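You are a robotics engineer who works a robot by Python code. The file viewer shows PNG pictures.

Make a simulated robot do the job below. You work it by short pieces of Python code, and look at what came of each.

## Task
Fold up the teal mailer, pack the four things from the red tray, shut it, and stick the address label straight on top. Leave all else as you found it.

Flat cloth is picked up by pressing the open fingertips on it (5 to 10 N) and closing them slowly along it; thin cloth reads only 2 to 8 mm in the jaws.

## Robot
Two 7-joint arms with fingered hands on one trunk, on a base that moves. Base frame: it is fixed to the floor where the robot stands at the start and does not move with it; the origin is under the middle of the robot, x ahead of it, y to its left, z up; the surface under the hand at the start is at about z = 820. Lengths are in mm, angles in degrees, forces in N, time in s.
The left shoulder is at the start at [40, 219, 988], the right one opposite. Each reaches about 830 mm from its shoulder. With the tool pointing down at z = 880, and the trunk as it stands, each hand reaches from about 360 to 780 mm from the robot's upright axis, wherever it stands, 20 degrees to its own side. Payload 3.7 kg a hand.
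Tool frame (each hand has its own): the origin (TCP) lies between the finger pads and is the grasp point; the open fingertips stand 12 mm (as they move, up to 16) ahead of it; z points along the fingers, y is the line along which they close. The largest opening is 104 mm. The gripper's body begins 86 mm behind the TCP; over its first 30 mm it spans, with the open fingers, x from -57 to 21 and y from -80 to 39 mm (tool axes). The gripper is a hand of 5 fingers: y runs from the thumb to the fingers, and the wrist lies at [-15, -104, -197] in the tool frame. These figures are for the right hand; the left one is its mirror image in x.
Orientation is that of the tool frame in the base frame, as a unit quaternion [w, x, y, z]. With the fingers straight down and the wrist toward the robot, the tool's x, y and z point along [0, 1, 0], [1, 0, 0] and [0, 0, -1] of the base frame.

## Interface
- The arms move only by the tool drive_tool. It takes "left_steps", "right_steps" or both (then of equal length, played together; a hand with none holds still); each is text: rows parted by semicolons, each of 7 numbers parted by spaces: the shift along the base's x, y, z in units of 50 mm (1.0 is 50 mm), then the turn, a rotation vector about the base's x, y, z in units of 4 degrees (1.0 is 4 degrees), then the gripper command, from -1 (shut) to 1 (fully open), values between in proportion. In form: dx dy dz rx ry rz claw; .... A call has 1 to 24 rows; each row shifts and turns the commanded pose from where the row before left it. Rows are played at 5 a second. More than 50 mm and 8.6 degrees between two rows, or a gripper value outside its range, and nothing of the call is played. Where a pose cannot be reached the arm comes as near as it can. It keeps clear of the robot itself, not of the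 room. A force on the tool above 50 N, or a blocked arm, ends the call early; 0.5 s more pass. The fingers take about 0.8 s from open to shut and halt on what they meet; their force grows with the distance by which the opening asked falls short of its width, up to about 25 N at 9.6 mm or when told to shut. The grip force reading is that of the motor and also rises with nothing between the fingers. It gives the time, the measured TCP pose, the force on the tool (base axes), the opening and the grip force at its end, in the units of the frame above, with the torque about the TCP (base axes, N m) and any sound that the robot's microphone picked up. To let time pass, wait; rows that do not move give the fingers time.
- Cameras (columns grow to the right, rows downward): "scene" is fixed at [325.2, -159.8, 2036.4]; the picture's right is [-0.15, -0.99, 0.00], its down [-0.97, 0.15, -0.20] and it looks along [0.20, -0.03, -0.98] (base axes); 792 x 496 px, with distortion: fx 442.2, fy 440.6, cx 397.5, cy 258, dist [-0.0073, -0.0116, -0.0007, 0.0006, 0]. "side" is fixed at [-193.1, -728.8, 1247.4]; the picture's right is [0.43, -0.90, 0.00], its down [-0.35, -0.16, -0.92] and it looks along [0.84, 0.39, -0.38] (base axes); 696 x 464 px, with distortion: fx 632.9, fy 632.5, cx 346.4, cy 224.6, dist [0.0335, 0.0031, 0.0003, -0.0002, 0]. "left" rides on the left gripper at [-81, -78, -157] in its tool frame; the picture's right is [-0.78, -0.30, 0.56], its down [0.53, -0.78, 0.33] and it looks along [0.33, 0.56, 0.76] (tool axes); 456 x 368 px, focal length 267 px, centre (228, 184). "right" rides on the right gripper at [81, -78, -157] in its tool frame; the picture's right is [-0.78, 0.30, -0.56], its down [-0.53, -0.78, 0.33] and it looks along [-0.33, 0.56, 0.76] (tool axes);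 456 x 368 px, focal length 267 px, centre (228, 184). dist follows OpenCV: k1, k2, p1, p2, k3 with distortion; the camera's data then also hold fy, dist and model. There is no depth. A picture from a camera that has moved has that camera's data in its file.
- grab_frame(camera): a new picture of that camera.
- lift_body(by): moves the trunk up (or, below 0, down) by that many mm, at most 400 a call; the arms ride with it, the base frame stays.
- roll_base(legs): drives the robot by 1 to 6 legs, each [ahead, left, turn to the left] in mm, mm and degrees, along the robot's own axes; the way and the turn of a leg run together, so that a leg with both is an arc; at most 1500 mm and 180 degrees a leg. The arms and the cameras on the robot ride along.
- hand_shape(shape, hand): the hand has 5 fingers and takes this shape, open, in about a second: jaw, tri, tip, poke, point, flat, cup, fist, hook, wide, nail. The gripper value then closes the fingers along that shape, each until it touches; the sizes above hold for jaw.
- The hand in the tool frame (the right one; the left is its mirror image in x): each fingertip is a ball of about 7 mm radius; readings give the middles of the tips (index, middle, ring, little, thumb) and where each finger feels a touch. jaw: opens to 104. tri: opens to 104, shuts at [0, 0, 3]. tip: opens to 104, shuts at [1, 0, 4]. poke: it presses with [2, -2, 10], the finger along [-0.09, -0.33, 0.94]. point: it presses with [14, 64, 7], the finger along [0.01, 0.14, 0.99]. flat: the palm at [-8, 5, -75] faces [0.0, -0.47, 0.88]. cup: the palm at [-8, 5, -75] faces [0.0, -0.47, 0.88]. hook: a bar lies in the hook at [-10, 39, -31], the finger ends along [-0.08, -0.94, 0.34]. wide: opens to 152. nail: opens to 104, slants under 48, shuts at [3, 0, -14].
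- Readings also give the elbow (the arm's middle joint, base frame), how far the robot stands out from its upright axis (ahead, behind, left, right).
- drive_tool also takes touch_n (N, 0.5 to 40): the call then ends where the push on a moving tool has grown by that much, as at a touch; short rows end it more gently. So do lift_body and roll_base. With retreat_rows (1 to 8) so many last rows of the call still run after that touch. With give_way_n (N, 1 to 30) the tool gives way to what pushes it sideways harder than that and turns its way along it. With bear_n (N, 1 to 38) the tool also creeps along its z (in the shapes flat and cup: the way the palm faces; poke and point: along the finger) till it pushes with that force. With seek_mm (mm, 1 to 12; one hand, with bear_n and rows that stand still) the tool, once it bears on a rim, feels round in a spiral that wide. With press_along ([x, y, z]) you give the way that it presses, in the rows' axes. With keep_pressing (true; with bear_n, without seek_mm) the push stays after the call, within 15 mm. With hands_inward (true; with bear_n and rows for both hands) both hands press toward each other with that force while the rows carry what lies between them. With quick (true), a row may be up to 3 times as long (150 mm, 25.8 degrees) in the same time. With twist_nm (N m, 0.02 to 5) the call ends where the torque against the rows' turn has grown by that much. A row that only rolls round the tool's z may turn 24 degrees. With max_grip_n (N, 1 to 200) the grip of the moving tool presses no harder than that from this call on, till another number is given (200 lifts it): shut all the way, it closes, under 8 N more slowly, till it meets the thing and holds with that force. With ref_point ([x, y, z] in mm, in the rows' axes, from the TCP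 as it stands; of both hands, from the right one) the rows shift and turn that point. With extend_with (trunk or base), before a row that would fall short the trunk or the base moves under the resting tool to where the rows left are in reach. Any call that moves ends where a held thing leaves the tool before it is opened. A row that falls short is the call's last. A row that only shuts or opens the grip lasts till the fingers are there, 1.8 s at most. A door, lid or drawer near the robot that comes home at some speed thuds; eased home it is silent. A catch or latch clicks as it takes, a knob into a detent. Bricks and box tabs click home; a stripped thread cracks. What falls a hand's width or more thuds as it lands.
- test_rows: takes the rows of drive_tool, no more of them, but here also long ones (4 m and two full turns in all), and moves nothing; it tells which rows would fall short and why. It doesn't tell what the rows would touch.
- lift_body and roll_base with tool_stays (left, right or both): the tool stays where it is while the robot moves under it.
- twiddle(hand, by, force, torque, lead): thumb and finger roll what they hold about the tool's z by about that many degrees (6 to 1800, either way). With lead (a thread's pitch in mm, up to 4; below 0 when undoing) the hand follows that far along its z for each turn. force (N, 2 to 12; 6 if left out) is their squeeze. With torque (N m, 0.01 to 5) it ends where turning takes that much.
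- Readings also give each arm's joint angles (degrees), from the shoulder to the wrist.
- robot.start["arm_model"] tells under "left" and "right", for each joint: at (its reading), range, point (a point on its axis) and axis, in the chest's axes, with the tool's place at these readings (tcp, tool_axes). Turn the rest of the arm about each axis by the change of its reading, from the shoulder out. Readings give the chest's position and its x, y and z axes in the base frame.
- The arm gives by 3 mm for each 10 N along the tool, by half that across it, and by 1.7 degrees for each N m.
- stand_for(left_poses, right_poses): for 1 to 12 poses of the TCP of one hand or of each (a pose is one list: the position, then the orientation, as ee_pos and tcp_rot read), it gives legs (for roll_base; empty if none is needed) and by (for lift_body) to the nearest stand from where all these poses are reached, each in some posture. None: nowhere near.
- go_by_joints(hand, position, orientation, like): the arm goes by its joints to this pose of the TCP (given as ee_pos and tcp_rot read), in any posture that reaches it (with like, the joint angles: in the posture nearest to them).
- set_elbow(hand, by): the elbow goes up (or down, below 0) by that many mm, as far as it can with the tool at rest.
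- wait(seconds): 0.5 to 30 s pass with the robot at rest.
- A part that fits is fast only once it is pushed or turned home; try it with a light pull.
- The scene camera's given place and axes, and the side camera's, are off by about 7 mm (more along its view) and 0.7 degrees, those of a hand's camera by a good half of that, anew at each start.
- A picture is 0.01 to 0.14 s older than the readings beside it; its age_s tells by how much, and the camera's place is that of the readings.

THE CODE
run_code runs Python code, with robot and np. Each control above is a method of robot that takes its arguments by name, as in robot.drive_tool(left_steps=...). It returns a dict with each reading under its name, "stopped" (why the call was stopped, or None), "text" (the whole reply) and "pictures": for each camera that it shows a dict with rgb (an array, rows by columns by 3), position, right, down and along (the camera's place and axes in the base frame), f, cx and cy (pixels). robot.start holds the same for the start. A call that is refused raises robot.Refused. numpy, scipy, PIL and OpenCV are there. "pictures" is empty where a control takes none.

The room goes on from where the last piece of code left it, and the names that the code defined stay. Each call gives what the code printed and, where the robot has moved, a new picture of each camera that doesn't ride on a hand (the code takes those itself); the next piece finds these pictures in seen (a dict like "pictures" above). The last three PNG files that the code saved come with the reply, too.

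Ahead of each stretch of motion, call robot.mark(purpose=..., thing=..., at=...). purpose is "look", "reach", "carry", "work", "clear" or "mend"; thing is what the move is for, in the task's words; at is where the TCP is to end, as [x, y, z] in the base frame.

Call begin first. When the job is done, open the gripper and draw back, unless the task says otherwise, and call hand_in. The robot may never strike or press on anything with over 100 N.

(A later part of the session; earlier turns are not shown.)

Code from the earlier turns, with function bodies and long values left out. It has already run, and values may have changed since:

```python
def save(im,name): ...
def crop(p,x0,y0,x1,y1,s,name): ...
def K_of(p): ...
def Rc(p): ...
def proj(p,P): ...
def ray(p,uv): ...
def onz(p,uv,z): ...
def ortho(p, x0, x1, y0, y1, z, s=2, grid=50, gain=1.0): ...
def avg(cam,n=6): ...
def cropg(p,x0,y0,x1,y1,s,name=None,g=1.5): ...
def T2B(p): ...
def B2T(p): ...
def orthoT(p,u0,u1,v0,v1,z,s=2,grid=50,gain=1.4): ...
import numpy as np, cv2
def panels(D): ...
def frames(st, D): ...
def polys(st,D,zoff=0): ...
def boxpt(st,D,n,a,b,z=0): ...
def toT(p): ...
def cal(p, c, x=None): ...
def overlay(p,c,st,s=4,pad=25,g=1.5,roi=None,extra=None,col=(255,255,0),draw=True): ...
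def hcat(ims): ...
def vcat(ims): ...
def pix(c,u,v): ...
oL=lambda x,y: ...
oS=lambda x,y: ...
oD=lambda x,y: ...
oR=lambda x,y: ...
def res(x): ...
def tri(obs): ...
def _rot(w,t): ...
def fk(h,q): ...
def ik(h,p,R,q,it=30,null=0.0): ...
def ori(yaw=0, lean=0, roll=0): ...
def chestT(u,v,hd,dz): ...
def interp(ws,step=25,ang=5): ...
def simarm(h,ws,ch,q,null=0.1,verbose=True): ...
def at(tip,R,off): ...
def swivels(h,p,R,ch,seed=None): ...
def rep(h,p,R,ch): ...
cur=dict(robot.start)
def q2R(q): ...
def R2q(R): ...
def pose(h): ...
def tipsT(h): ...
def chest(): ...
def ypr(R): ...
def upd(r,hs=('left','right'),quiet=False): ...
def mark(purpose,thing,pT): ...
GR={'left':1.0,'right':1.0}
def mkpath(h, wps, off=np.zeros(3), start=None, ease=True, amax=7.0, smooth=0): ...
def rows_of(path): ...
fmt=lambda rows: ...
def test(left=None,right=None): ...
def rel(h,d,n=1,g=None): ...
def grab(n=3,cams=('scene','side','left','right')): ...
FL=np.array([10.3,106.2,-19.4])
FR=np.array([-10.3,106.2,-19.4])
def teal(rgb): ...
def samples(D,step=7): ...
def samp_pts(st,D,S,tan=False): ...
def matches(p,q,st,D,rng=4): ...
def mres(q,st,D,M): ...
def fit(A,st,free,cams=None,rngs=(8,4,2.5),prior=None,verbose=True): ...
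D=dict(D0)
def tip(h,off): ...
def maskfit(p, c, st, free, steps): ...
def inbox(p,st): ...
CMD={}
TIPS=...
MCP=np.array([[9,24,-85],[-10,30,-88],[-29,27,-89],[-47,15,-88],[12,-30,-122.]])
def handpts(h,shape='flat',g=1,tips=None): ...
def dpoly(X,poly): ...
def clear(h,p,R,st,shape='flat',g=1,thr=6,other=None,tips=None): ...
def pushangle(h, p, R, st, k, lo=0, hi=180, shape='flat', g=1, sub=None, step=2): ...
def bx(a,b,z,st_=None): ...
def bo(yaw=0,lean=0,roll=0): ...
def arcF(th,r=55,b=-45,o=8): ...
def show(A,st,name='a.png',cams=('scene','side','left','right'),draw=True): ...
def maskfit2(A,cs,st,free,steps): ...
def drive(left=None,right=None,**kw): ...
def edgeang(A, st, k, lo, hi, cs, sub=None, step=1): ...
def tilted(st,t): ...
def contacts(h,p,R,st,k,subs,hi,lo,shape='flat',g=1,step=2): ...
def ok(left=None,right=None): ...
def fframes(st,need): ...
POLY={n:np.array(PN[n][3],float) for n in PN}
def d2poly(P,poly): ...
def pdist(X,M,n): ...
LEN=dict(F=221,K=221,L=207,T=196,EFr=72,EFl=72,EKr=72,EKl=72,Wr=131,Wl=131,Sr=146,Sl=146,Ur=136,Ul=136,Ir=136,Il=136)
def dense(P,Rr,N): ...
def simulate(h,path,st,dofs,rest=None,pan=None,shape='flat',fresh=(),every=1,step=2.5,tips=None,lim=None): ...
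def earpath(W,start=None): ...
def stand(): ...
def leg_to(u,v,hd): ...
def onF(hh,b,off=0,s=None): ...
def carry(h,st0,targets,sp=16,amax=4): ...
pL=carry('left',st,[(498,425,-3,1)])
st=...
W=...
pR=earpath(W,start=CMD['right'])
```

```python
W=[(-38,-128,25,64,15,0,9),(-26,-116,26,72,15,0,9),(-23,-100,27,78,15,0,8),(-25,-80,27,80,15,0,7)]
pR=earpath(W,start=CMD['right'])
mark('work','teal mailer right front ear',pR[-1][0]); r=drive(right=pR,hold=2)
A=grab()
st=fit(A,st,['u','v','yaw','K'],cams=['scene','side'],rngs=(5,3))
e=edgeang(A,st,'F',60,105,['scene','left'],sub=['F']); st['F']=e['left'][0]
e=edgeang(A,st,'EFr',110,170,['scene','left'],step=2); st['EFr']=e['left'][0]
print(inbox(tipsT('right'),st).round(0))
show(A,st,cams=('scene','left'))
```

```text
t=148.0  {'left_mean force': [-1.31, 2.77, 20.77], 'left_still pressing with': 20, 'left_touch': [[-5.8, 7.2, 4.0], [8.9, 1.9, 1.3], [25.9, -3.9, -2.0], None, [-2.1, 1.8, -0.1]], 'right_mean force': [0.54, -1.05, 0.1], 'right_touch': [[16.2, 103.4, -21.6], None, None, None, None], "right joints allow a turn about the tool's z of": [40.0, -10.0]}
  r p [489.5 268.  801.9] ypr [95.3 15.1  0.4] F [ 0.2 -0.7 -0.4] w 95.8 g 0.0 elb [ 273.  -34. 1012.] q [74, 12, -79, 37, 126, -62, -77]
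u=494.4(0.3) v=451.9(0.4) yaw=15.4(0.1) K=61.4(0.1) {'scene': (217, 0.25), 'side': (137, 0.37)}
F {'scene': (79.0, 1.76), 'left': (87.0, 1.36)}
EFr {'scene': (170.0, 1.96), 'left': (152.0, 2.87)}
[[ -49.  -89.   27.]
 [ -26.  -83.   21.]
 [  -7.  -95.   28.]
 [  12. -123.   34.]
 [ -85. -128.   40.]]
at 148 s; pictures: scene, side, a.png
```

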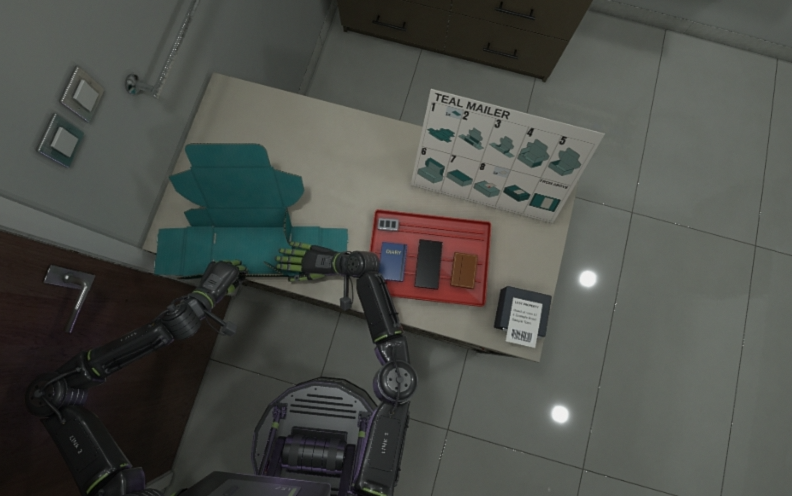

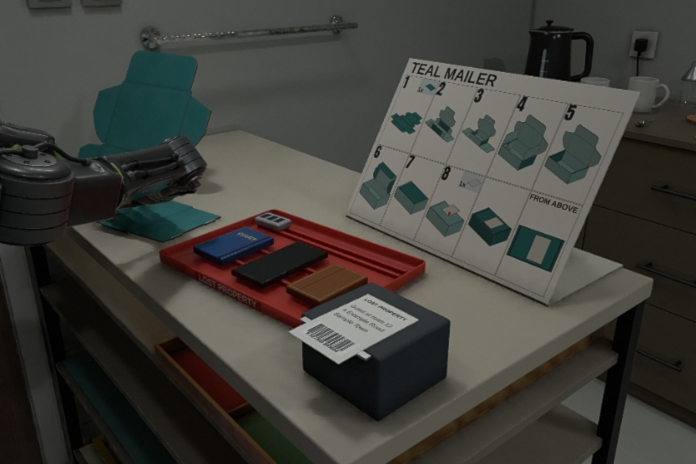

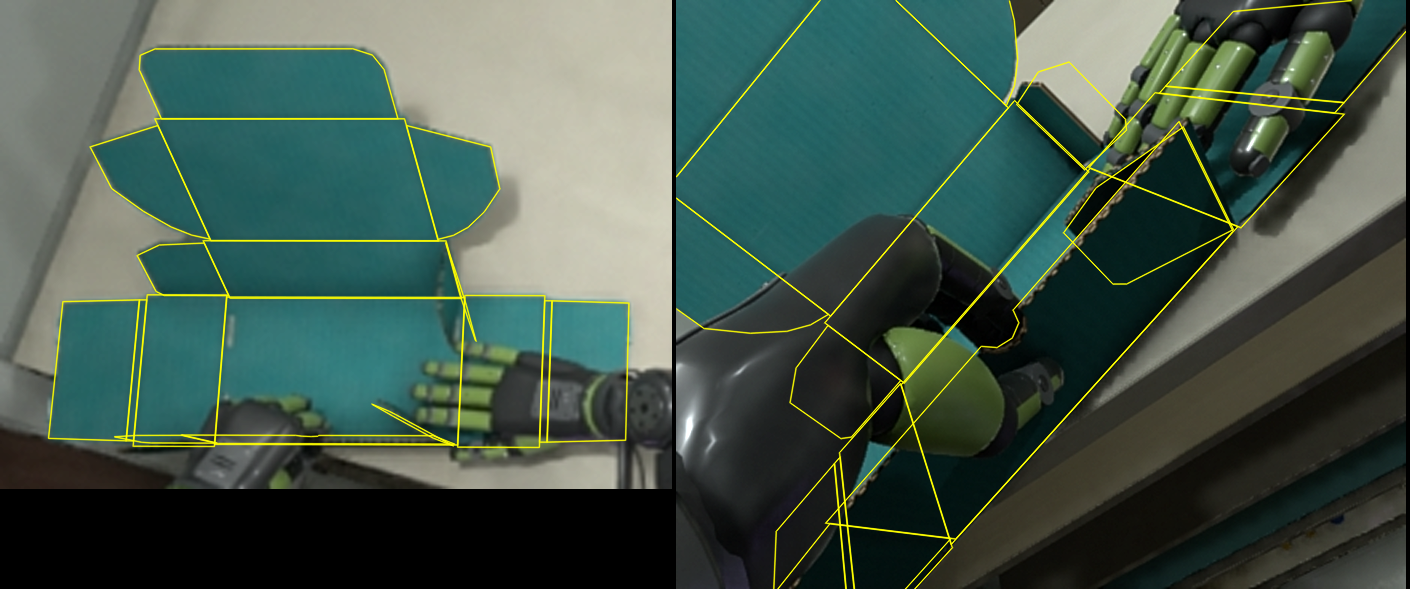

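```python
tgt=dict(u=450,v=418,yaw=-4)
def mapto(p,R,s0,s1):
    Rz=_rot([0,0,1],np.radians(s1['yaw']-s0['yaw'])); return np.array([s1['u'],s1['v'],0])+Rz@(p-[s0['u'],s0['v'],0]),Rz@R
pl0,Rl0=pose('left'); pr0,Rr0=CMD['right']
n=10; pL=[(pl0,Rl0,-1),(pl0+[1,-1,6],Rl0,-1),(pl0+[2,-2,11],Rl0,-1)]; pR=[(pr0,Rr0,1)]*3
for i in range(1,n+1):
    f=(1-np.cos(np.pi*i/n))/2; s={k:st[k]+(tgt[k]-st[k])*f for k in tgt}
    p,R=mapto(pl0+[2,-2,11],Rl0,st,s); pL.append((p,_rot([0,0,1],np.radians(-8*f))@Rl0,-1))
    p,R=mapto(pr0,Rr0,st,s); pR.append((p+np.array([-7,-3,0])*min(1,2*f),R,1))
if ok(left=pL,right=pR):
    mark('carry','teal mailer',pL[-1][0]); r=drive(left=pL,right=pR,hold=1); CMD['left']=None
    A=grab(); st.update(tgt,EFr=135,EKr=78); st=maskfit2(A,['scene','side'],st,['u','v','yaw'],[6,6,3])
    st=fit(A,st,['u','v','z','yaw','pitch','roll','K'],cams=['scene','side'],rngs=(5,3))
    print(inbox(tipsT('right'),st).round(0))
    show(A,st,cams=('scene','left'))
```

```text
t=151.2  {'left_touch': [[-6.9, 6.7, 4.5], [10.4, 2.2, 4.1], [25.5, -2.5, -0.4], None, [-3.1, 1.7, 0.2]], 'right_touch': [[18.4, 95.2, -22.2], None, None, None, None], "left joints allow a turn about the tool's z of": [200.0, -130.0], "right joints allow a turn about the tool's z of": [0.0, 0.0]}
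  l p [371.1 425.3 862. ] ypr [-14.4  11.3  -0.3] F [-0.6  0.5  3.9] w 2.9 g 24.7 elb [  26.  676. 1065.] q [80, 58, -90, 116, 48, -47, 48]
  r p [381.2 243.9 801.4] ypr [75.5 14.9  0.5] F [ 1.7  0.  -0.8] w 0.3 g 0.0 elb [ 261. -162. 1077.] q [88, 36, -111, 98, 92, -16, -8]
u=455.8(0.4) v=418.7(0.5) z=826.2(1.2) yaw=-0.5(0.1) pitch=-0.0(0.9) roll=-0.2(0.1) K=63.4(0.9) {'scene': (207, 0.28), 'side': (136, 0.42)}
[[ -65.  -89.   23.]
 [ -40.  -85.   16.]
 [ -21.  -97.   22.]
 [  -4. -126.   28.]
 [-102. -125.   35.]]
at 151 s; pictures: scene, side, a.png
```

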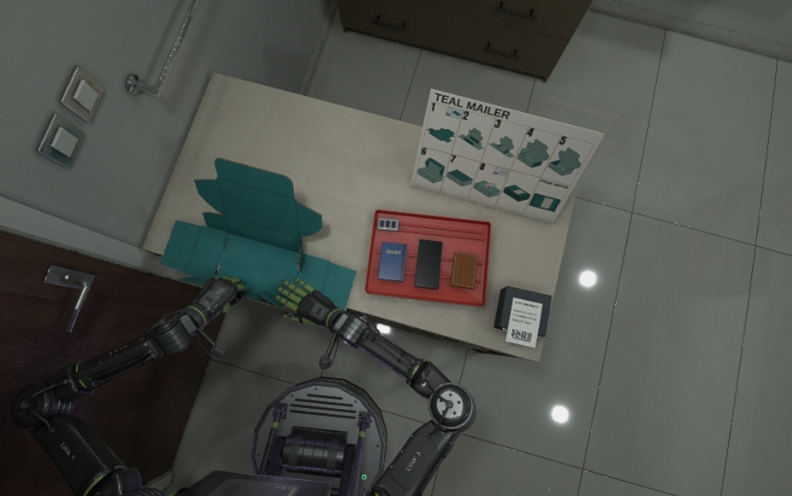

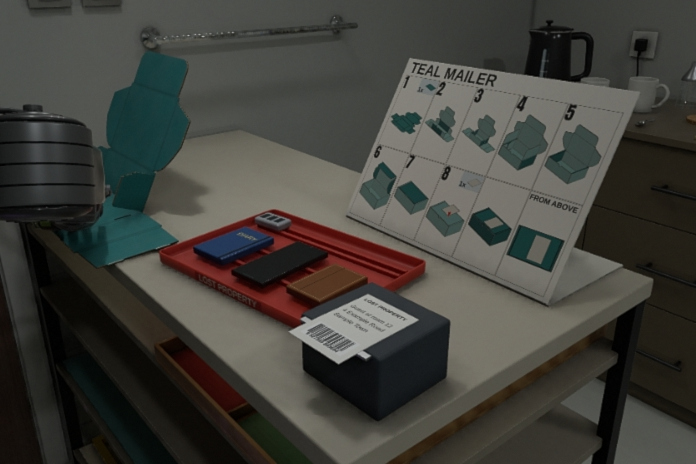

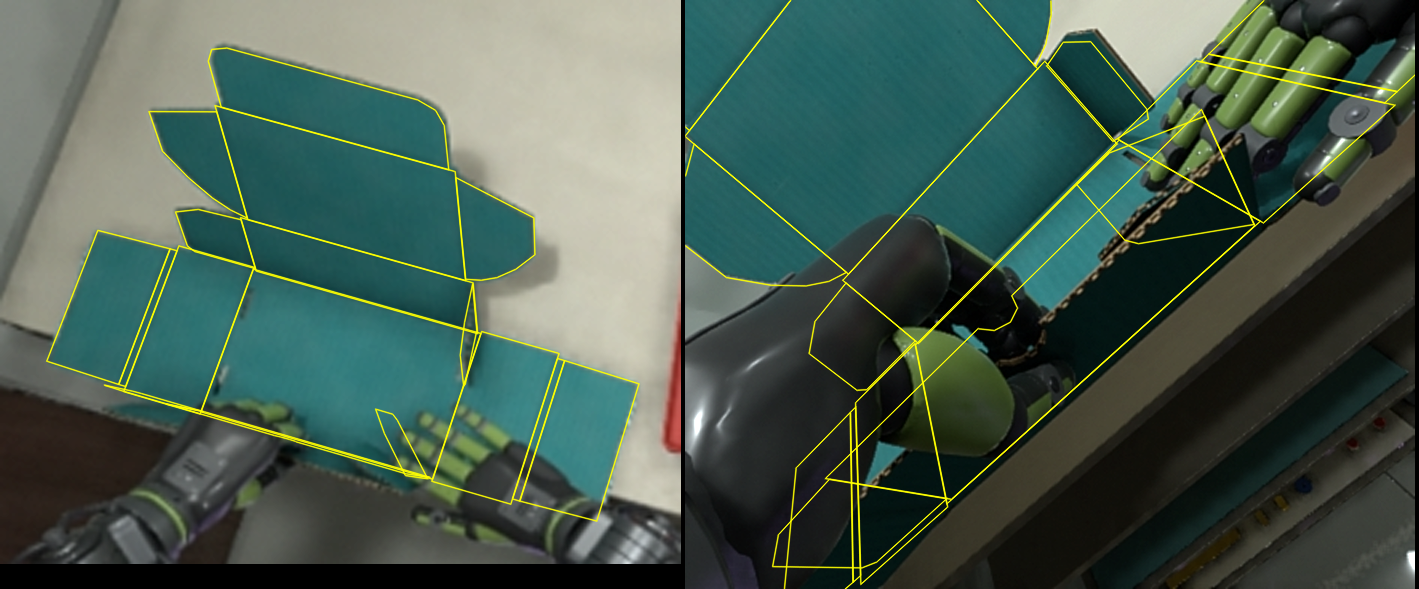

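```python
st.update(z=822,pitch=0,roll=0,K=62,F=70,EKr=74)
pl0,Rl0=pose('left'); pr0,Rr0=CMD['right']; GR['left']=-1
pL=mkpath('left',[(pl0+[-8,0,4],None,5)]); 
s_=dict(st,u=st['u']-8)
wR=[(pr0+Rr0@FR+[-7,0,0],None,5),(bx(-36,-150,26,s_),bo(76,15),22),(bx(-70,-205,34,s_),bo(62,13),28),(bx(-122,-225,20,s_),bo(42,12),28),(bx(-120,-225,-36,s_),bo(36,12),24)]
pR=mkpath('right',wR,FR,start=CMD['right'],smooth=0.6)
print([clear('right',p,R,dict(s_,EFr=85),thr=6) for p,R,g in pR[5:]])
if ok(left=pL,right=pR):
    mark('reach','teal mailer right side wall',pR[-1][0]); r=drive(left=pL,right=pR); CMD['left']=None
    A=grab(); st=fit(A,dict(s_,EFr=85),['u','v','yaw','K'],cams=['scene','side'],rngs=(6,3))
    JT=np.array([2.,59,3.5]); Rl=bo(0,6)
    p0=pose('left')[0]; ph,_=at(bx(0,62,16),Rl,JT)
    pL=mkpath('left',[(p0+[0,0,2],None,10,-0.2),(p0+[10,20,0],bo(-6,9),14,0.7),(ph,Rl,14,1)])
    print([clear('left',p,R,st,'jaw',g,thr=3) for p,R,g in pL])
    if ok(left=pL):
        mark('reach','teal mailer',ph-[0,0,10]); r=drive(left=pL,hold=1)
        A=grab(); st=fit(A,st,['u','v','yaw','K'],cams=['scene','side'],rngs=(6,3))
        print(inbox(tipsT('left'),st).round(0))
        show(A,st,cams=('scene','left'))
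```

```text
[{}, {}, {}, {}, {}, {}, {}, {}, {}, {}]
t=154.6  {'left_touch': [[-6.0, 5.8, 3.5], [9.0, 1.8, 3.1], [26.6, -2.0, -1.7], None, [-2.2, 3.1, 0.5]], "left joints allow a turn about the tool's z of": [200.0, -130.0], "right joints allow a turn about the tool's z of": [50.0, -70.0]}
  l p [362.4 424.3 866.2] ypr [-14.5  11.   -0.3] F [0.7 0.1 0.6] w 2.4 g 25.3 elb [  23.  679. 1064.] q [81, 59, -89, 117, 49, -48, 48]
  r p [238.2 144.8 744.4] ypr [35.6 11.7  0.3] F [ 1.2 -0.1  0.5] w 0.3 g 0.0 elb [ 173. -239.  955.] q [51, 50, -96, 138, -1, -68, 77]
u=443.3(0.3) v=420.7(0.4) yaw=0.8(0.1) K=60.8(0.1) {'scene': (193, 0.25), 'side': (178, 0.52)}
[{'F': 'thumb2:-7'}, {'F': 'thumb2:-3'}, {}, {}, {}, {}, {}, {'F': 'thumb4:1'}, {'F': 'thumb4:0'}]
t=157.2  {"left joints allow a turn about the tool's z of": [190.0, -140.0]}
  l p [383.2 480.1 834.3] ypr [0.5 6.2 0.2] F [0.3 0.3 0.4] w 96.5 g 0.1 elb [  29.  674. 1055.] q [78, 57, -89, 109, 46, -55, 56]
u=443.5(0.3) v=421.0(0.4) yaw=0.9(0.1) K=60.8(0.1) {'scene': (195, 0.26), 'side': (177, 0.52)}
[[  -6.   53.   14.]
 [   1.   71.   14.]
 [  -0.   87.   19.]
 [  -5.  102.   37.]
 [-118.   60.    5.]]
at 158 s; pictures: scene, side, a.png
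```

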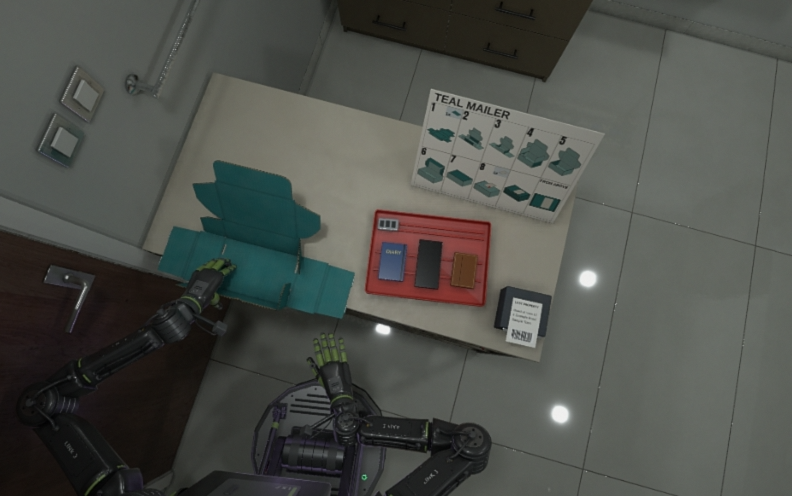

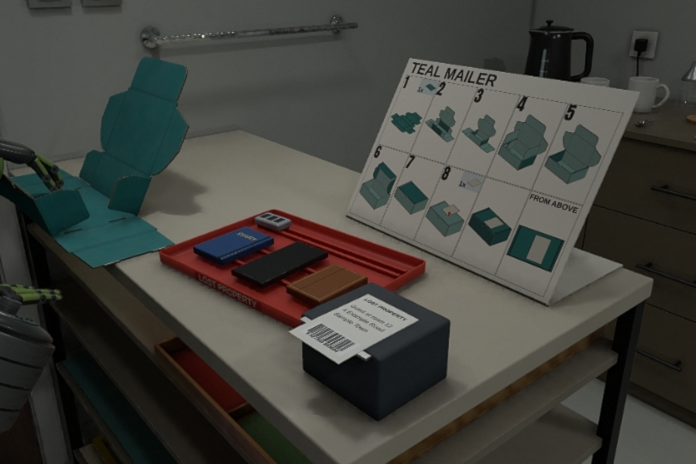

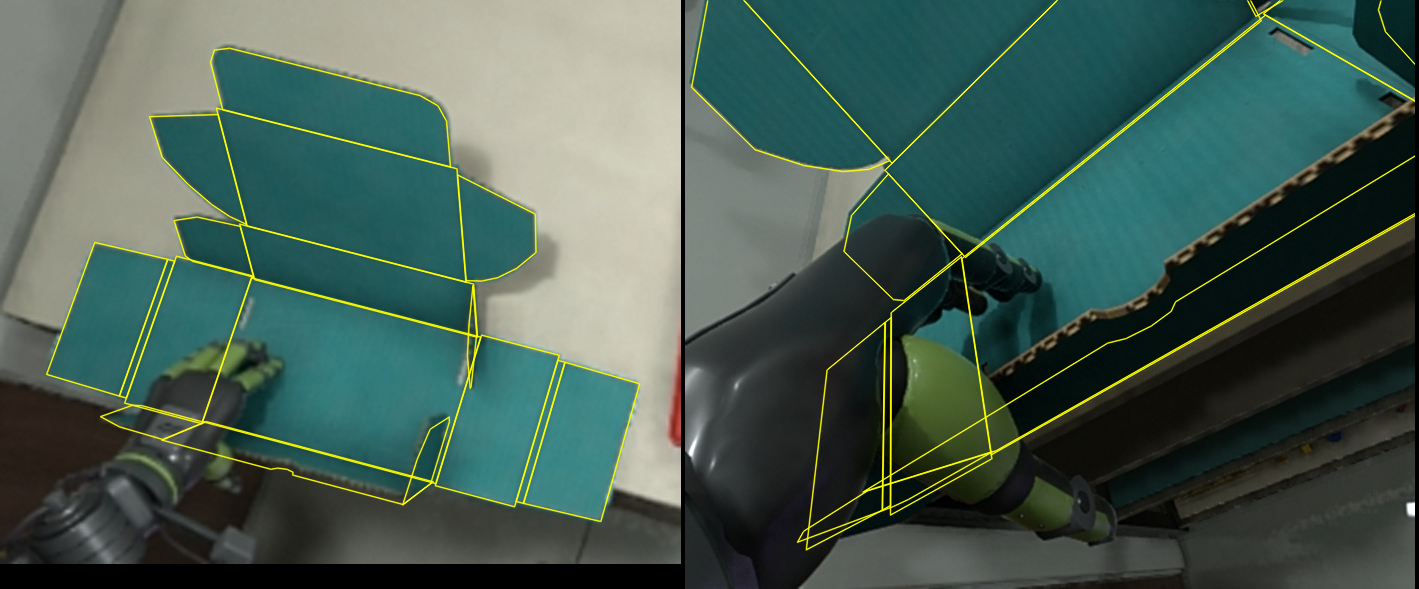

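```python
import inspect
A=grab()
print(st); print(D)
print(pose('left'),pose('right'))
save(hcat([A['scene']['rgb'],A['side']['rgb']]),'a.png') if False else None
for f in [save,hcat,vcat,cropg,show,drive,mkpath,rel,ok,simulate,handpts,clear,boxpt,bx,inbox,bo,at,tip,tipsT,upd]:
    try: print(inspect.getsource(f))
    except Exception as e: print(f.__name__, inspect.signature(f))
```

```text
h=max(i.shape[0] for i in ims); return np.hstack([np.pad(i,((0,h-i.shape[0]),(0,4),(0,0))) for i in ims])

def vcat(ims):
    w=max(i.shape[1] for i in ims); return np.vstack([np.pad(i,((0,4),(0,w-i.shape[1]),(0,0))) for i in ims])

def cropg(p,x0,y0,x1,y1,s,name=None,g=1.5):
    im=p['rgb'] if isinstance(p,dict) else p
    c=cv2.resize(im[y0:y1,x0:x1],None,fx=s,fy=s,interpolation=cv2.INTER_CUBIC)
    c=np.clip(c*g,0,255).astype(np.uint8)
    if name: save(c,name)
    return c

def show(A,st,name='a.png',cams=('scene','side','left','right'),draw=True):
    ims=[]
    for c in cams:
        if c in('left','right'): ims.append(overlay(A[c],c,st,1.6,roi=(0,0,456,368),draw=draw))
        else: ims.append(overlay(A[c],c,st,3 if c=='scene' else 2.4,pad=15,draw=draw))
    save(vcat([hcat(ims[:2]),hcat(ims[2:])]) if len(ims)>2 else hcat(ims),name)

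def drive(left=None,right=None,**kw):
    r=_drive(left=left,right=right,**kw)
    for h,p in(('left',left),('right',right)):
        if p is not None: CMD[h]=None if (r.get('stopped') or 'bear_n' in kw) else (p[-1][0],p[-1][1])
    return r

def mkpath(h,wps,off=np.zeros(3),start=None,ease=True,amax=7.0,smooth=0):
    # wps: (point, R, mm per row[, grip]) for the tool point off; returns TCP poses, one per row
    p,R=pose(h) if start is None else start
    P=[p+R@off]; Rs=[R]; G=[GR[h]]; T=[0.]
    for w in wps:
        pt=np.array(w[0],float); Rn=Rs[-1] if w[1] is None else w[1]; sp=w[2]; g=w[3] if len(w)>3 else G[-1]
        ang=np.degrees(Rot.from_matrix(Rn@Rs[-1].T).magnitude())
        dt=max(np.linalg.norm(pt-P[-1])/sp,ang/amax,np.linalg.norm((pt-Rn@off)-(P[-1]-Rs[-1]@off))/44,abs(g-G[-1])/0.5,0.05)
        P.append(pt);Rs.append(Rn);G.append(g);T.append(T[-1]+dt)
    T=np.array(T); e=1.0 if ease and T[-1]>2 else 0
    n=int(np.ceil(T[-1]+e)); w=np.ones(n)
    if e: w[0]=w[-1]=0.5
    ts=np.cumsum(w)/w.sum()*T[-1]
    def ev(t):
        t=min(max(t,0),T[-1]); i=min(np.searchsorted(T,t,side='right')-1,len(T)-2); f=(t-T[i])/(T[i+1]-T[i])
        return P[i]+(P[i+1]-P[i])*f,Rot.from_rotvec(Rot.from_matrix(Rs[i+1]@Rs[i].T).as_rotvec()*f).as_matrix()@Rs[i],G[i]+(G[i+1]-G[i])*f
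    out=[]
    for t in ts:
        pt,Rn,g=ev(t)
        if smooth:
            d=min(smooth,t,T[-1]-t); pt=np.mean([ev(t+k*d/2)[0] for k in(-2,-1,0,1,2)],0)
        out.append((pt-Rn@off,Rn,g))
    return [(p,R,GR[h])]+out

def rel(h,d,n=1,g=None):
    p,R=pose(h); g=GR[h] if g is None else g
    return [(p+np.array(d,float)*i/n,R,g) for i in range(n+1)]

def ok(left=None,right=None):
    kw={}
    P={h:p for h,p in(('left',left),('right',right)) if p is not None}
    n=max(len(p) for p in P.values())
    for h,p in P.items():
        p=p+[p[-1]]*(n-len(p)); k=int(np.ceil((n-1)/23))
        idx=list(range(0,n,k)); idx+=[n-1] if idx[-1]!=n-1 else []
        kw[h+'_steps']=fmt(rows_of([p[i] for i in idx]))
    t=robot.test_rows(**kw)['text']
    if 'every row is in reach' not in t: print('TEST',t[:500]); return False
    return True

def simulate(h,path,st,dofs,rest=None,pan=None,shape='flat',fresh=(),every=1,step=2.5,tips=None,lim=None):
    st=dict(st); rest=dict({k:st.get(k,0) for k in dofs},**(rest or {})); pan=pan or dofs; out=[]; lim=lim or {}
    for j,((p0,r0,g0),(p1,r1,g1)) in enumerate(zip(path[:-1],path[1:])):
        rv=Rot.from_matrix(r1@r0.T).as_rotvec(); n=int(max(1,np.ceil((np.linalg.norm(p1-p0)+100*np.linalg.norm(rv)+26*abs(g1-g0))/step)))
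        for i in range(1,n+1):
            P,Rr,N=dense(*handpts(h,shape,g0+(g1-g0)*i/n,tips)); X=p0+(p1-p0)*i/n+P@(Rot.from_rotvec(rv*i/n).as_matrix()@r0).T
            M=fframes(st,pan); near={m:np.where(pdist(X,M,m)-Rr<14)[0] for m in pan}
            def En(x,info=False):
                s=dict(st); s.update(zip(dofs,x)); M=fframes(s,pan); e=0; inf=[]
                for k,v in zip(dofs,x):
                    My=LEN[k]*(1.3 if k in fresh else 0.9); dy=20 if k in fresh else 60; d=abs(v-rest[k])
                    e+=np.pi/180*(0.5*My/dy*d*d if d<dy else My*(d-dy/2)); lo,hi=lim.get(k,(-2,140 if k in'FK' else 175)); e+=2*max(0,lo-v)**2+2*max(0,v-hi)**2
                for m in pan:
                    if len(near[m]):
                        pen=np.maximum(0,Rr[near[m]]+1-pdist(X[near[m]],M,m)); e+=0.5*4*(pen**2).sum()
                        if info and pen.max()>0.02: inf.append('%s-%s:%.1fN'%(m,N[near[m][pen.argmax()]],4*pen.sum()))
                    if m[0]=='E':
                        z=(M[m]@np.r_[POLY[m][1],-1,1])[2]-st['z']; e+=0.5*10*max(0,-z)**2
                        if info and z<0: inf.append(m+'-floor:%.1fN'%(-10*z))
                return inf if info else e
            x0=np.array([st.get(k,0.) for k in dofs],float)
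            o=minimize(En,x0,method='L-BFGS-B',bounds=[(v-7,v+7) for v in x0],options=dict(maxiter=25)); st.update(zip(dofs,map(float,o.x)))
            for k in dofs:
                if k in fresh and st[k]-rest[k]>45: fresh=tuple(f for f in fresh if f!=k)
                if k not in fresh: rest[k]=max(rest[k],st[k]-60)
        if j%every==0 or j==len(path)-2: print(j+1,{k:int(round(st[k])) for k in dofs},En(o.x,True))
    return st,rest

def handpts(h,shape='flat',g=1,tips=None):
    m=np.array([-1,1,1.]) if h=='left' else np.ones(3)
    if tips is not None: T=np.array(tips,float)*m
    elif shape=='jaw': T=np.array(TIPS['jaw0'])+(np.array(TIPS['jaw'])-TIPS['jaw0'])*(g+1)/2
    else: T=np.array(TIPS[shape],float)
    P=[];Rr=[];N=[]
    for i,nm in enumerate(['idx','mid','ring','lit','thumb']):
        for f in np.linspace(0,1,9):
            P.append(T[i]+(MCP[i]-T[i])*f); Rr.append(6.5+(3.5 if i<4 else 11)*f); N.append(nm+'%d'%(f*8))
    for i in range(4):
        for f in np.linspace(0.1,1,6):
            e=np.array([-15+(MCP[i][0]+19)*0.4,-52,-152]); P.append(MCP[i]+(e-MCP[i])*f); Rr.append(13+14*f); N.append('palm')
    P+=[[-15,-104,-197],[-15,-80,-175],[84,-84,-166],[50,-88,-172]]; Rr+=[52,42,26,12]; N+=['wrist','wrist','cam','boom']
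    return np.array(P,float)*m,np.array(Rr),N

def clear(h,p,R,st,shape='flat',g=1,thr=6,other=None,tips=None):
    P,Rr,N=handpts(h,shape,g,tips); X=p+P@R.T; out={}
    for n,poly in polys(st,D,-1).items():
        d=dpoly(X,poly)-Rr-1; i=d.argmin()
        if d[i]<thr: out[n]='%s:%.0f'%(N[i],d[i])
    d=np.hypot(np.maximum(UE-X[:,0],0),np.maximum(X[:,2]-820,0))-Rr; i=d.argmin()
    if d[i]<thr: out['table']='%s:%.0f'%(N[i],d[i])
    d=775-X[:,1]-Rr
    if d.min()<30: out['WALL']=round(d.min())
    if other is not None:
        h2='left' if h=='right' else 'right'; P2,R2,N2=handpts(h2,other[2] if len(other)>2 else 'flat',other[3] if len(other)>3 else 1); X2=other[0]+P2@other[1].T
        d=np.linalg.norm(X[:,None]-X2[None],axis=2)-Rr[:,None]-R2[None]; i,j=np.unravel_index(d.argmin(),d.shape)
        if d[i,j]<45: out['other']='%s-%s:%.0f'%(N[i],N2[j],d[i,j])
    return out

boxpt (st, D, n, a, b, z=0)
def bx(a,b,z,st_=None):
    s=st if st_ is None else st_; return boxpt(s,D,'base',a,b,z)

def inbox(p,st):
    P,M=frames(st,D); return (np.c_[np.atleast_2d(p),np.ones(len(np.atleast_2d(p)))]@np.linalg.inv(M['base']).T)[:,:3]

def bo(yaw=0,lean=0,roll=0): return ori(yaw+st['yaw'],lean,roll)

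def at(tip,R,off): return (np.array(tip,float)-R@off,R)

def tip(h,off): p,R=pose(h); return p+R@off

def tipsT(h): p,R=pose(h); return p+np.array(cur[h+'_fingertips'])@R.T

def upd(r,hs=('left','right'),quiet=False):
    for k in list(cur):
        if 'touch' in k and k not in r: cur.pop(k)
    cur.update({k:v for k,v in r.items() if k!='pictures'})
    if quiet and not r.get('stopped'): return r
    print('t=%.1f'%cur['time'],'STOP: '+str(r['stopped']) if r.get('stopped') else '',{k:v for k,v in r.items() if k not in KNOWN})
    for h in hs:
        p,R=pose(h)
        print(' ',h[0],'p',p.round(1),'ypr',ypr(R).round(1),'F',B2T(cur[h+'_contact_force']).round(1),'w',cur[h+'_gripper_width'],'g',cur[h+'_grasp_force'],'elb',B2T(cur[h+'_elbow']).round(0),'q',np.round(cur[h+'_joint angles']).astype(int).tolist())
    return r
at 160 s; pictures: none, as the robot has not moved
```

```python
print(st); print(D)
print(pose('left')[0],ypr(pose('left')[1]),pose('right')[0],ypr(pose('right')[1]))
show(A,st,'a.png')
save(hcat([A['scene']['rgb'],A['side']['rgb']]),'b.png')
print(TIPS,MCP,FL,FR,JT,LEN)
print([k for k in cur])
print(cur['text'])
```

```text
{'u': 443.4696457870106, 'v': 421.0460749975573, 'z': 822, 'yaw': 0.861495048283385, 'roll': 0, 'pitch': 0, 'F': 70, 'K': 60.79497207713472, 'Sl': 0.41673033450117053, 'Sr': -0.3214909917983612, 'EKr': 74, 'EFr': 85}
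{'A': 71.0, 'B': 113.5, 'HF': 77, 'HB': 76, 'BW': 110.5, 'EL': 67.5, 'LD': 140, 'LB': 103.5, 'WL': 66, 'TL': 69.5, 'TB': 98, 'HS': 76, 'TS': 7, 'HI': 73, 'AS': 73, 'AI0': 68, 'AI1': 66}
[383.22437913 480.1051606  834.3       ] [0.47121357 6.16609673 0.24043206] [238.42020007 144.90158108 744.7       ] [35.58104743 11.68081682  0.26375383]
{'flat': [[10.8, 93.6, -21], [-10.3, 106.2, -19.4], [-33, 97.3, -23.7], [-53.8, 74, -33.5], [40.1, 57, -46.7]], 'jaw': [[6, 59, 3], [-11, 59, 4], [-28, 60, 0], [-43, 57, -19], [0, -60, 2]], 'jaw0': [[6, 7, 4], [-11, 7, 4], [-27, 8, 0], [-42, 10, -12], [0, -8, 3]]} [[   9.   24.  -85.]
 [ -10.   30.  -88.]
 [ -29.   27.  -89.]
 [ -47.   15.  -88.]
 [  12.  -30. -122.]] [ 10.3 106.2 -19.4] [-10.3 106.2 -19.4] [ 2.  59.   3.5] {'F': 221, 'K': 221, 'L': 207, 'T': 196, 'EFr': 72, 'EFl': 72, 'EKr': 72, 'EKl': 72, 'Wr': 131, 'Wl': 131, 'Sr': 146, 'Sl': 146, 'Ur': 136, 'Ul': 136, 'Ir': 136, 'Il': 136}
['stopped', 'text', 'time', 'left_ee_pos', 'left_tcp_rot', 'left_contact_force', 'left_torque', 'left_gripper_width', 'left_grasp_force', 'left_shape', 'left_fingertips', 'left_joint angles', 'left_elbow', 'right_ee_pos', 'right_tcp_rot', 'right_contact_force', 'right_torque', 'right_gripper_width', 'right_grasp_force', 'right_shape', 'right_fingertips', 'right_joint angles', 'right_elbow', 'trunk travel left (down, up)', 'robot x, y, heading', 'stands out', 'chest position', 'chest axes', 'pictures', 'arm_model', "left joints allow a turn about the tool's z of", 'stopped in row 7 (left hand)', 'left_mean force', 'right_mean force', 'left_still pressing with', "right joints allow a turn about the tool's z of", 'right hand out of reach, approached as far as the arm can']
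time: 157.2
left_ee_pos: [548.3, 277.0, 834.3]
left_tcp_rot: [0.044, 0.838, 0.543, 0.031]
left_contact_force: [0.4, 0.1, 0.4]
left_torque: [-0.02, 0.02, 0.0]
left_gripper_width: 96.5
left_grasp_force: 0.1
left_shape: jaw
left_fingertips: [[-6.2, 53.5, 4.4], [11.0, 59.7, 4.3], [27.2, 59.1, -0.6], [42.6, 56.4, -19.0], [0.0, -58.8, 0.7]]
left_joint angles: [78.2, 57.4, -88.8, 109.2, 46.1, -54.9, 55.9]
left_elbow: [307.0, 600.2, 1054.8]
right_ee_pos: [277.1, 32.5, 744.7]
right_tcp_rot: [0.063, 0.633, 0.768, 0.08]
right_contact_force: [0.1, 0.5, -0.3]
right_torque: [0.02, -0.02, -0.02]
right_gripper_width: 0.3
right_grasp_force: 0.1
right_shape: flat
right_fingertips: [[13.0, 95.6, -24.4], [-9.4, 103.3, -15.6], [-31.5, 97.6, -23.3], [-54.7, 75.9, -35.7], [40.2, 56.1, -46.9]]
right_joint angles: [51.2, 50.3, -96.4, 138.0, -1.0, -68.3, 76.9]
right_elbow: [57.7, -289.2, 955.0]
left joints allow a turn about the tool's z of: [190.0, -140.0]
trunk travel left (down, up): [-330.0, 142.0]
robot x, y, heading: [-28.6, 197.5, -14.5]
stands out: [616.0, 384.0, 542.0, 515.0]
chest position: [-28.1, 198.3, 1092.1]
chest axes: [[0.9671, -0.2543, -0.0013], [0.2543, 0.9671, -0.0004], [0.0014, 0.0, 1.0]]
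at 160 s; pictures: a.png, b.png
```

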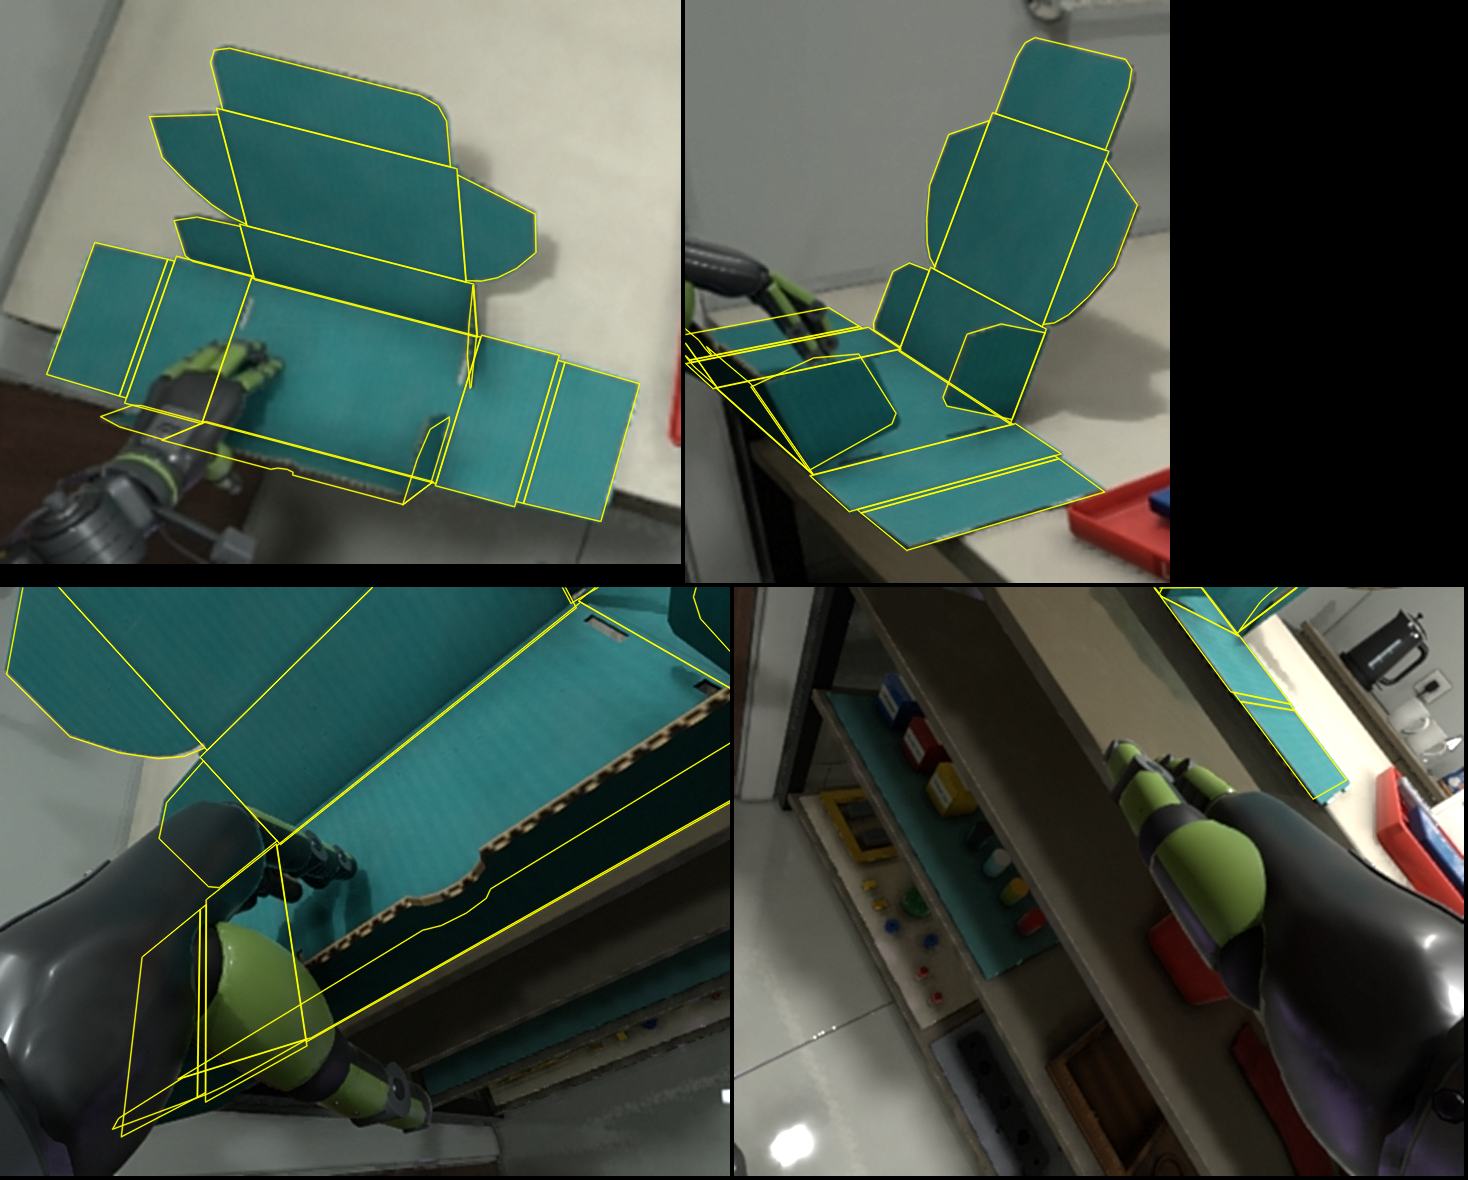

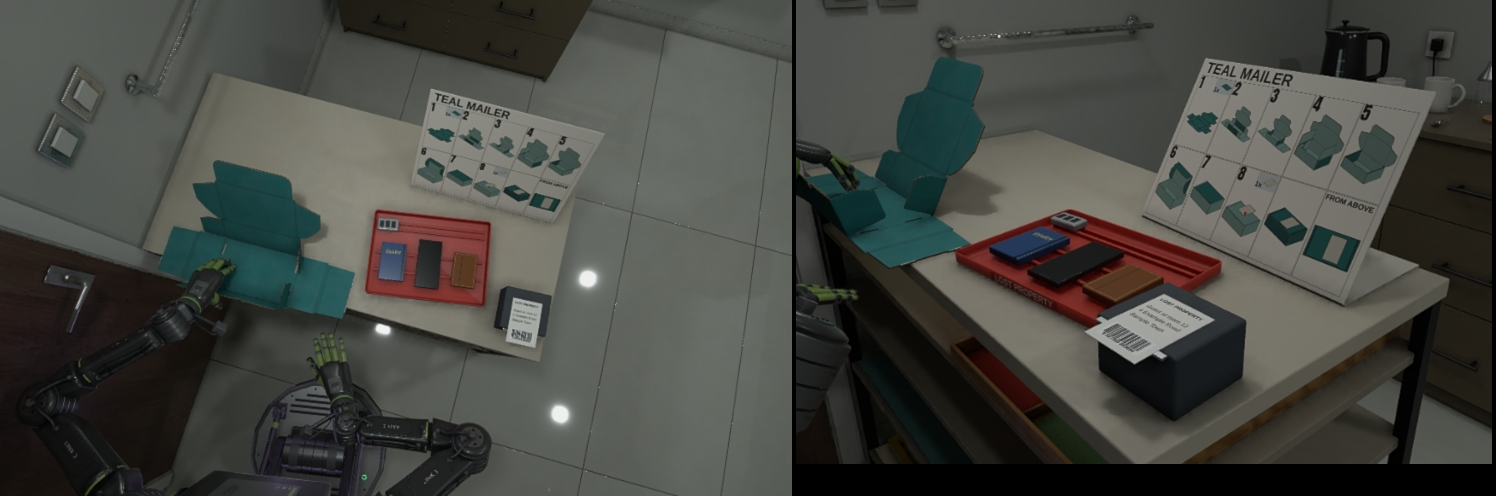

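```python
np.set_printoptions(suppress=True,precision=1,linewidth=160)
for k in ['EFr','EKr','F','K','Sr','Ur','Ir','Wr','T','L']:
    print(k,np.array(POLY[k]).tolist())
for k,e in(('F','EFr'),('K','EKr')):
    for a in (90,85,80,78,75,72,65,60):
        s=dict(st,**{k:a,e:90}); P=inbox(polys(s,D,-1)[e],s)
        print(k,a,[tuple(np.round(p[[0,2]]).astype(int).tolist()) for p in P])
im=cropg(A['side'],0,130,200,280,6,None,1.6)
save(im,'a.png')
```

```text
EFr [[-74.5, -110.5], [-74.5, -172.0], [-80.0, -178.0], [-131.0, -178.0], [-143.5, -152.5], [-146.0, -110.5]]
EKr [[74.5, -110.5], [74.5, -172.0], [80.0, -178.0], [128.0, -178.0], [141.5, -152.5], [144.0, -110.5]]
F [[-71.0, -110.5], [-71.0, 110.5], [-148.0, 110.5], [-148.0, 10.0], [-141.0, 7.0], [-138.0, 0.0], [-141.0, -7.0], [-148.0, -10.0], [-148.0, -110.5]]
K [[71.0, -110.5], [147.0, -110.5], [147.0, 110.5], [71.0, 110.5]]
Sr [[-73.0, -113.5], [73.0, -113.5], [73.0, -189.5], [-73.0, -189.5]]
Ur [[-68.0, -189.5], [68.0, -189.5], [68.0, -196.5], [-68.0, -196.5]]
Ir [[-68.0, -196.5], [68.0, -196.5], [66.0, -269.5], [-66.0, -269.5]]
Wr [[149.0, -103.5], [154.0, -118.5], [164.0, -133.5], [183.0, -151.5], [210.0, -169.5], [257.0, -169.5], [280.0, -103.5]]
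T [[287.0, -98.0], [336.5, -98.0], [350.5, -92.0], [356.5, -78.0], [356.5, 78.0], [350.5, 92.0], [336.5, 98.0], [287.0, 98.0]]
L [[147.0, -103.5], [287.0, -103.5], [287.0, 103.5], [147.0, 103.5]]
F 90 [(-71, 2), (-9, 2), (-4, 8), (-4, 59), (-29, 72), (-71, 74)]
F 85 [(-71, 2), (-10, 8), (-5, 14), (-9, 65), (-35, 75), (-78, 74)]
F 80 [(-72, 2), (-11, 13), (-6, 20), (-15, 70), (-42, 78), (-84, 73)]
F 78 [(-72, 2), (-12, 15), (-7, 22), (-17, 72), (-45, 79), (-87, 72)]
F 75 [(-72, 2), (-13, 18), (-8, 25), (-21, 74), (-49, 80), (-90, 71)]
F 72 [(-72, 2), (-14, 21), (-10, 28), (-25, 77), (-53, 81), (-94, 70)]
F 65 [(-72, 2), (-17, 28), (-14, 36), (-35, 82), (-64, 82), (-103, 67)]
F 60 [(-73, 2), (-19, 33), (-17, 41), (-43, 85), (-71, 83), (-109, 64)]
K 90 [(71, 2), (10, 2), (3, 8), (3, 56), (29, 70), (71, 72)]
K 85 [(71, 2), (10, 8), (5, 14), (9, 62), (35, 73), (77, 72)]
K 80 [(72, 2), (11, 13), (6, 20), (14, 67), (42, 76), (84, 71)]
K 78 [(72, 2), (12, 15), (7, 22), (17, 69), (45, 77), (86, 70)]
K 75 [(72, 2), (13, 18), (8, 25), (21, 72), (49, 78), (90, 70)]
K 72 [(72, 2), (14, 21), (10, 28), (24, 74), (53, 79), (94, 68)]
K 65 [(72, 2), (17, 28), (14, 36), (34, 79), (63, 81), (102, 65)]
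K 60 [(73, 2), (19, 33), (17, 41), (41, 82), (70, 81), (107, 62)]
at 160 s; pictures: a.png
```

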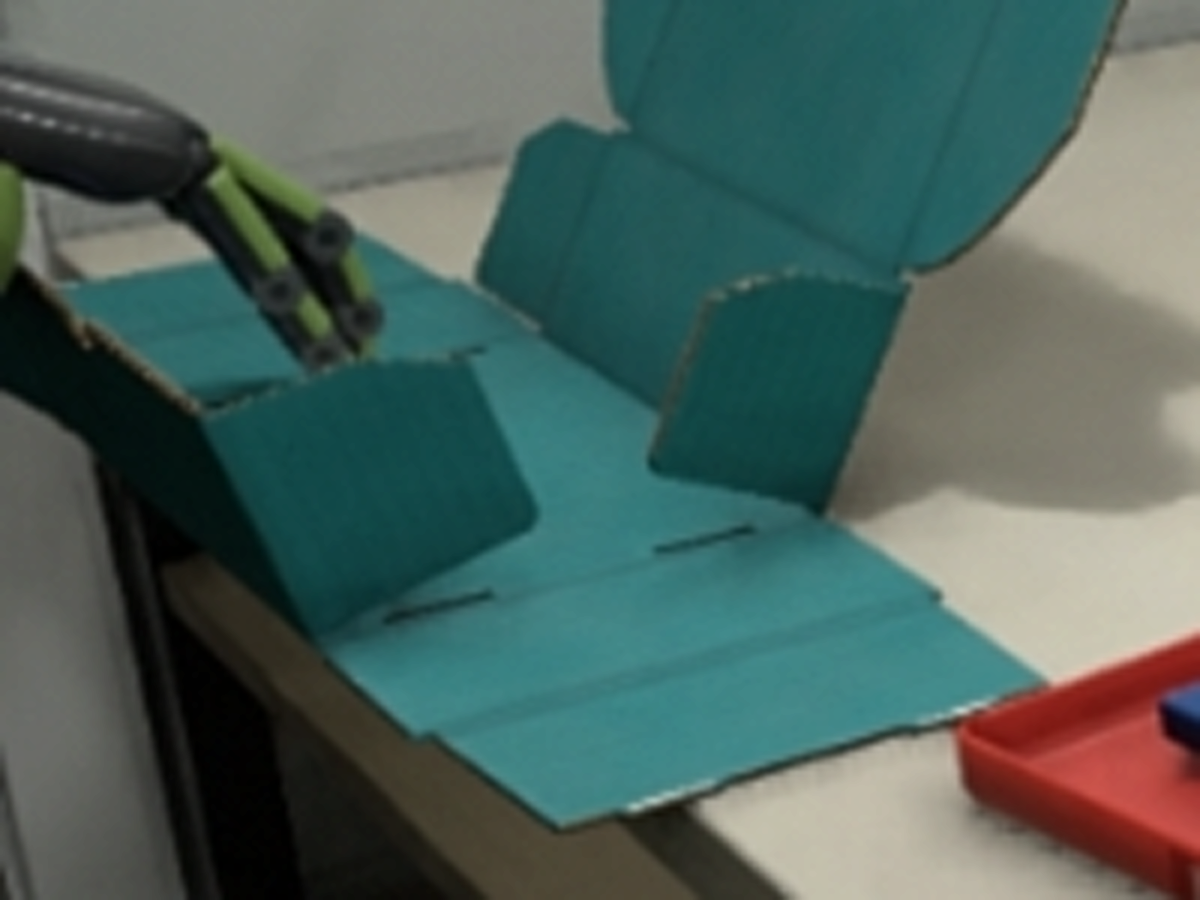

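```python
S_=avg('side',4); q=cal(S_,'side'); p,R=pose('left')
for nm,uv,x in [('mid PIP?',(328/6,130+235/6),11),('idx PIP?',(275/6,130+290/6),-6),('mid DIP?',(360/6,130+318/6),11),('idx DIP?',(320/6,130+355/6),-6)]:
    uv=np.array(uv)-0.5
    r_=ray(q,uv); print(nm,r_ if not isinstance(r_,tuple) else '')
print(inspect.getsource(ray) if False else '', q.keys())
im=cropg(S_,0,130,100,215,10,None,2.0).copy()
for t in tipsT('left'):
    uv=proj(q,t[None])[0]; cv2.circle(im,(int((uv[0]+.5)*10),int((uv[1]-130+.5)*10)),4,(255,0,0),-1)
for y in range(-60,90,20):
    for z in range(-120,20,20):
        uv=proj(q,(p+R@[-14,y,z])[None])[0]; c=(int((uv[0]+.5)*10),int((uv[1]-130+.5)*10)); cv2.circle(im,c,2,(255,255,0),-1)
        if z in(0,-60,-120) and y in(0,60,-60): cv2.putText(im,'%d,%d'%(y,z),c,0,0.45,(255,255,255),1)
L_=avg('left',4)
save(hcat([im,cropg(L_,0,100,320,368,3,None,1.8)]),'a.png')
edgeang(A,st,'F',60,95,['left','side','scene'],sub=['F'])
edgeang(A,st,'K',50,85,['left','side','scene'],sub=['L','T','Wr','Wl'])
```

```text
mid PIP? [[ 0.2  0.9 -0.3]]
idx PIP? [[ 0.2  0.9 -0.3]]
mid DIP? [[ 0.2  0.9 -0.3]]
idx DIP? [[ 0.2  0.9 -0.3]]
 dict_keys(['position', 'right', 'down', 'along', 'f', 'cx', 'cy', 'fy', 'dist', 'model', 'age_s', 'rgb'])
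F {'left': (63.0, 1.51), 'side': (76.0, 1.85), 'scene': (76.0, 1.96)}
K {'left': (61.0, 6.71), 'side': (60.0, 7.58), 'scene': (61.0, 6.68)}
at 162 s; pictures: a.png
```

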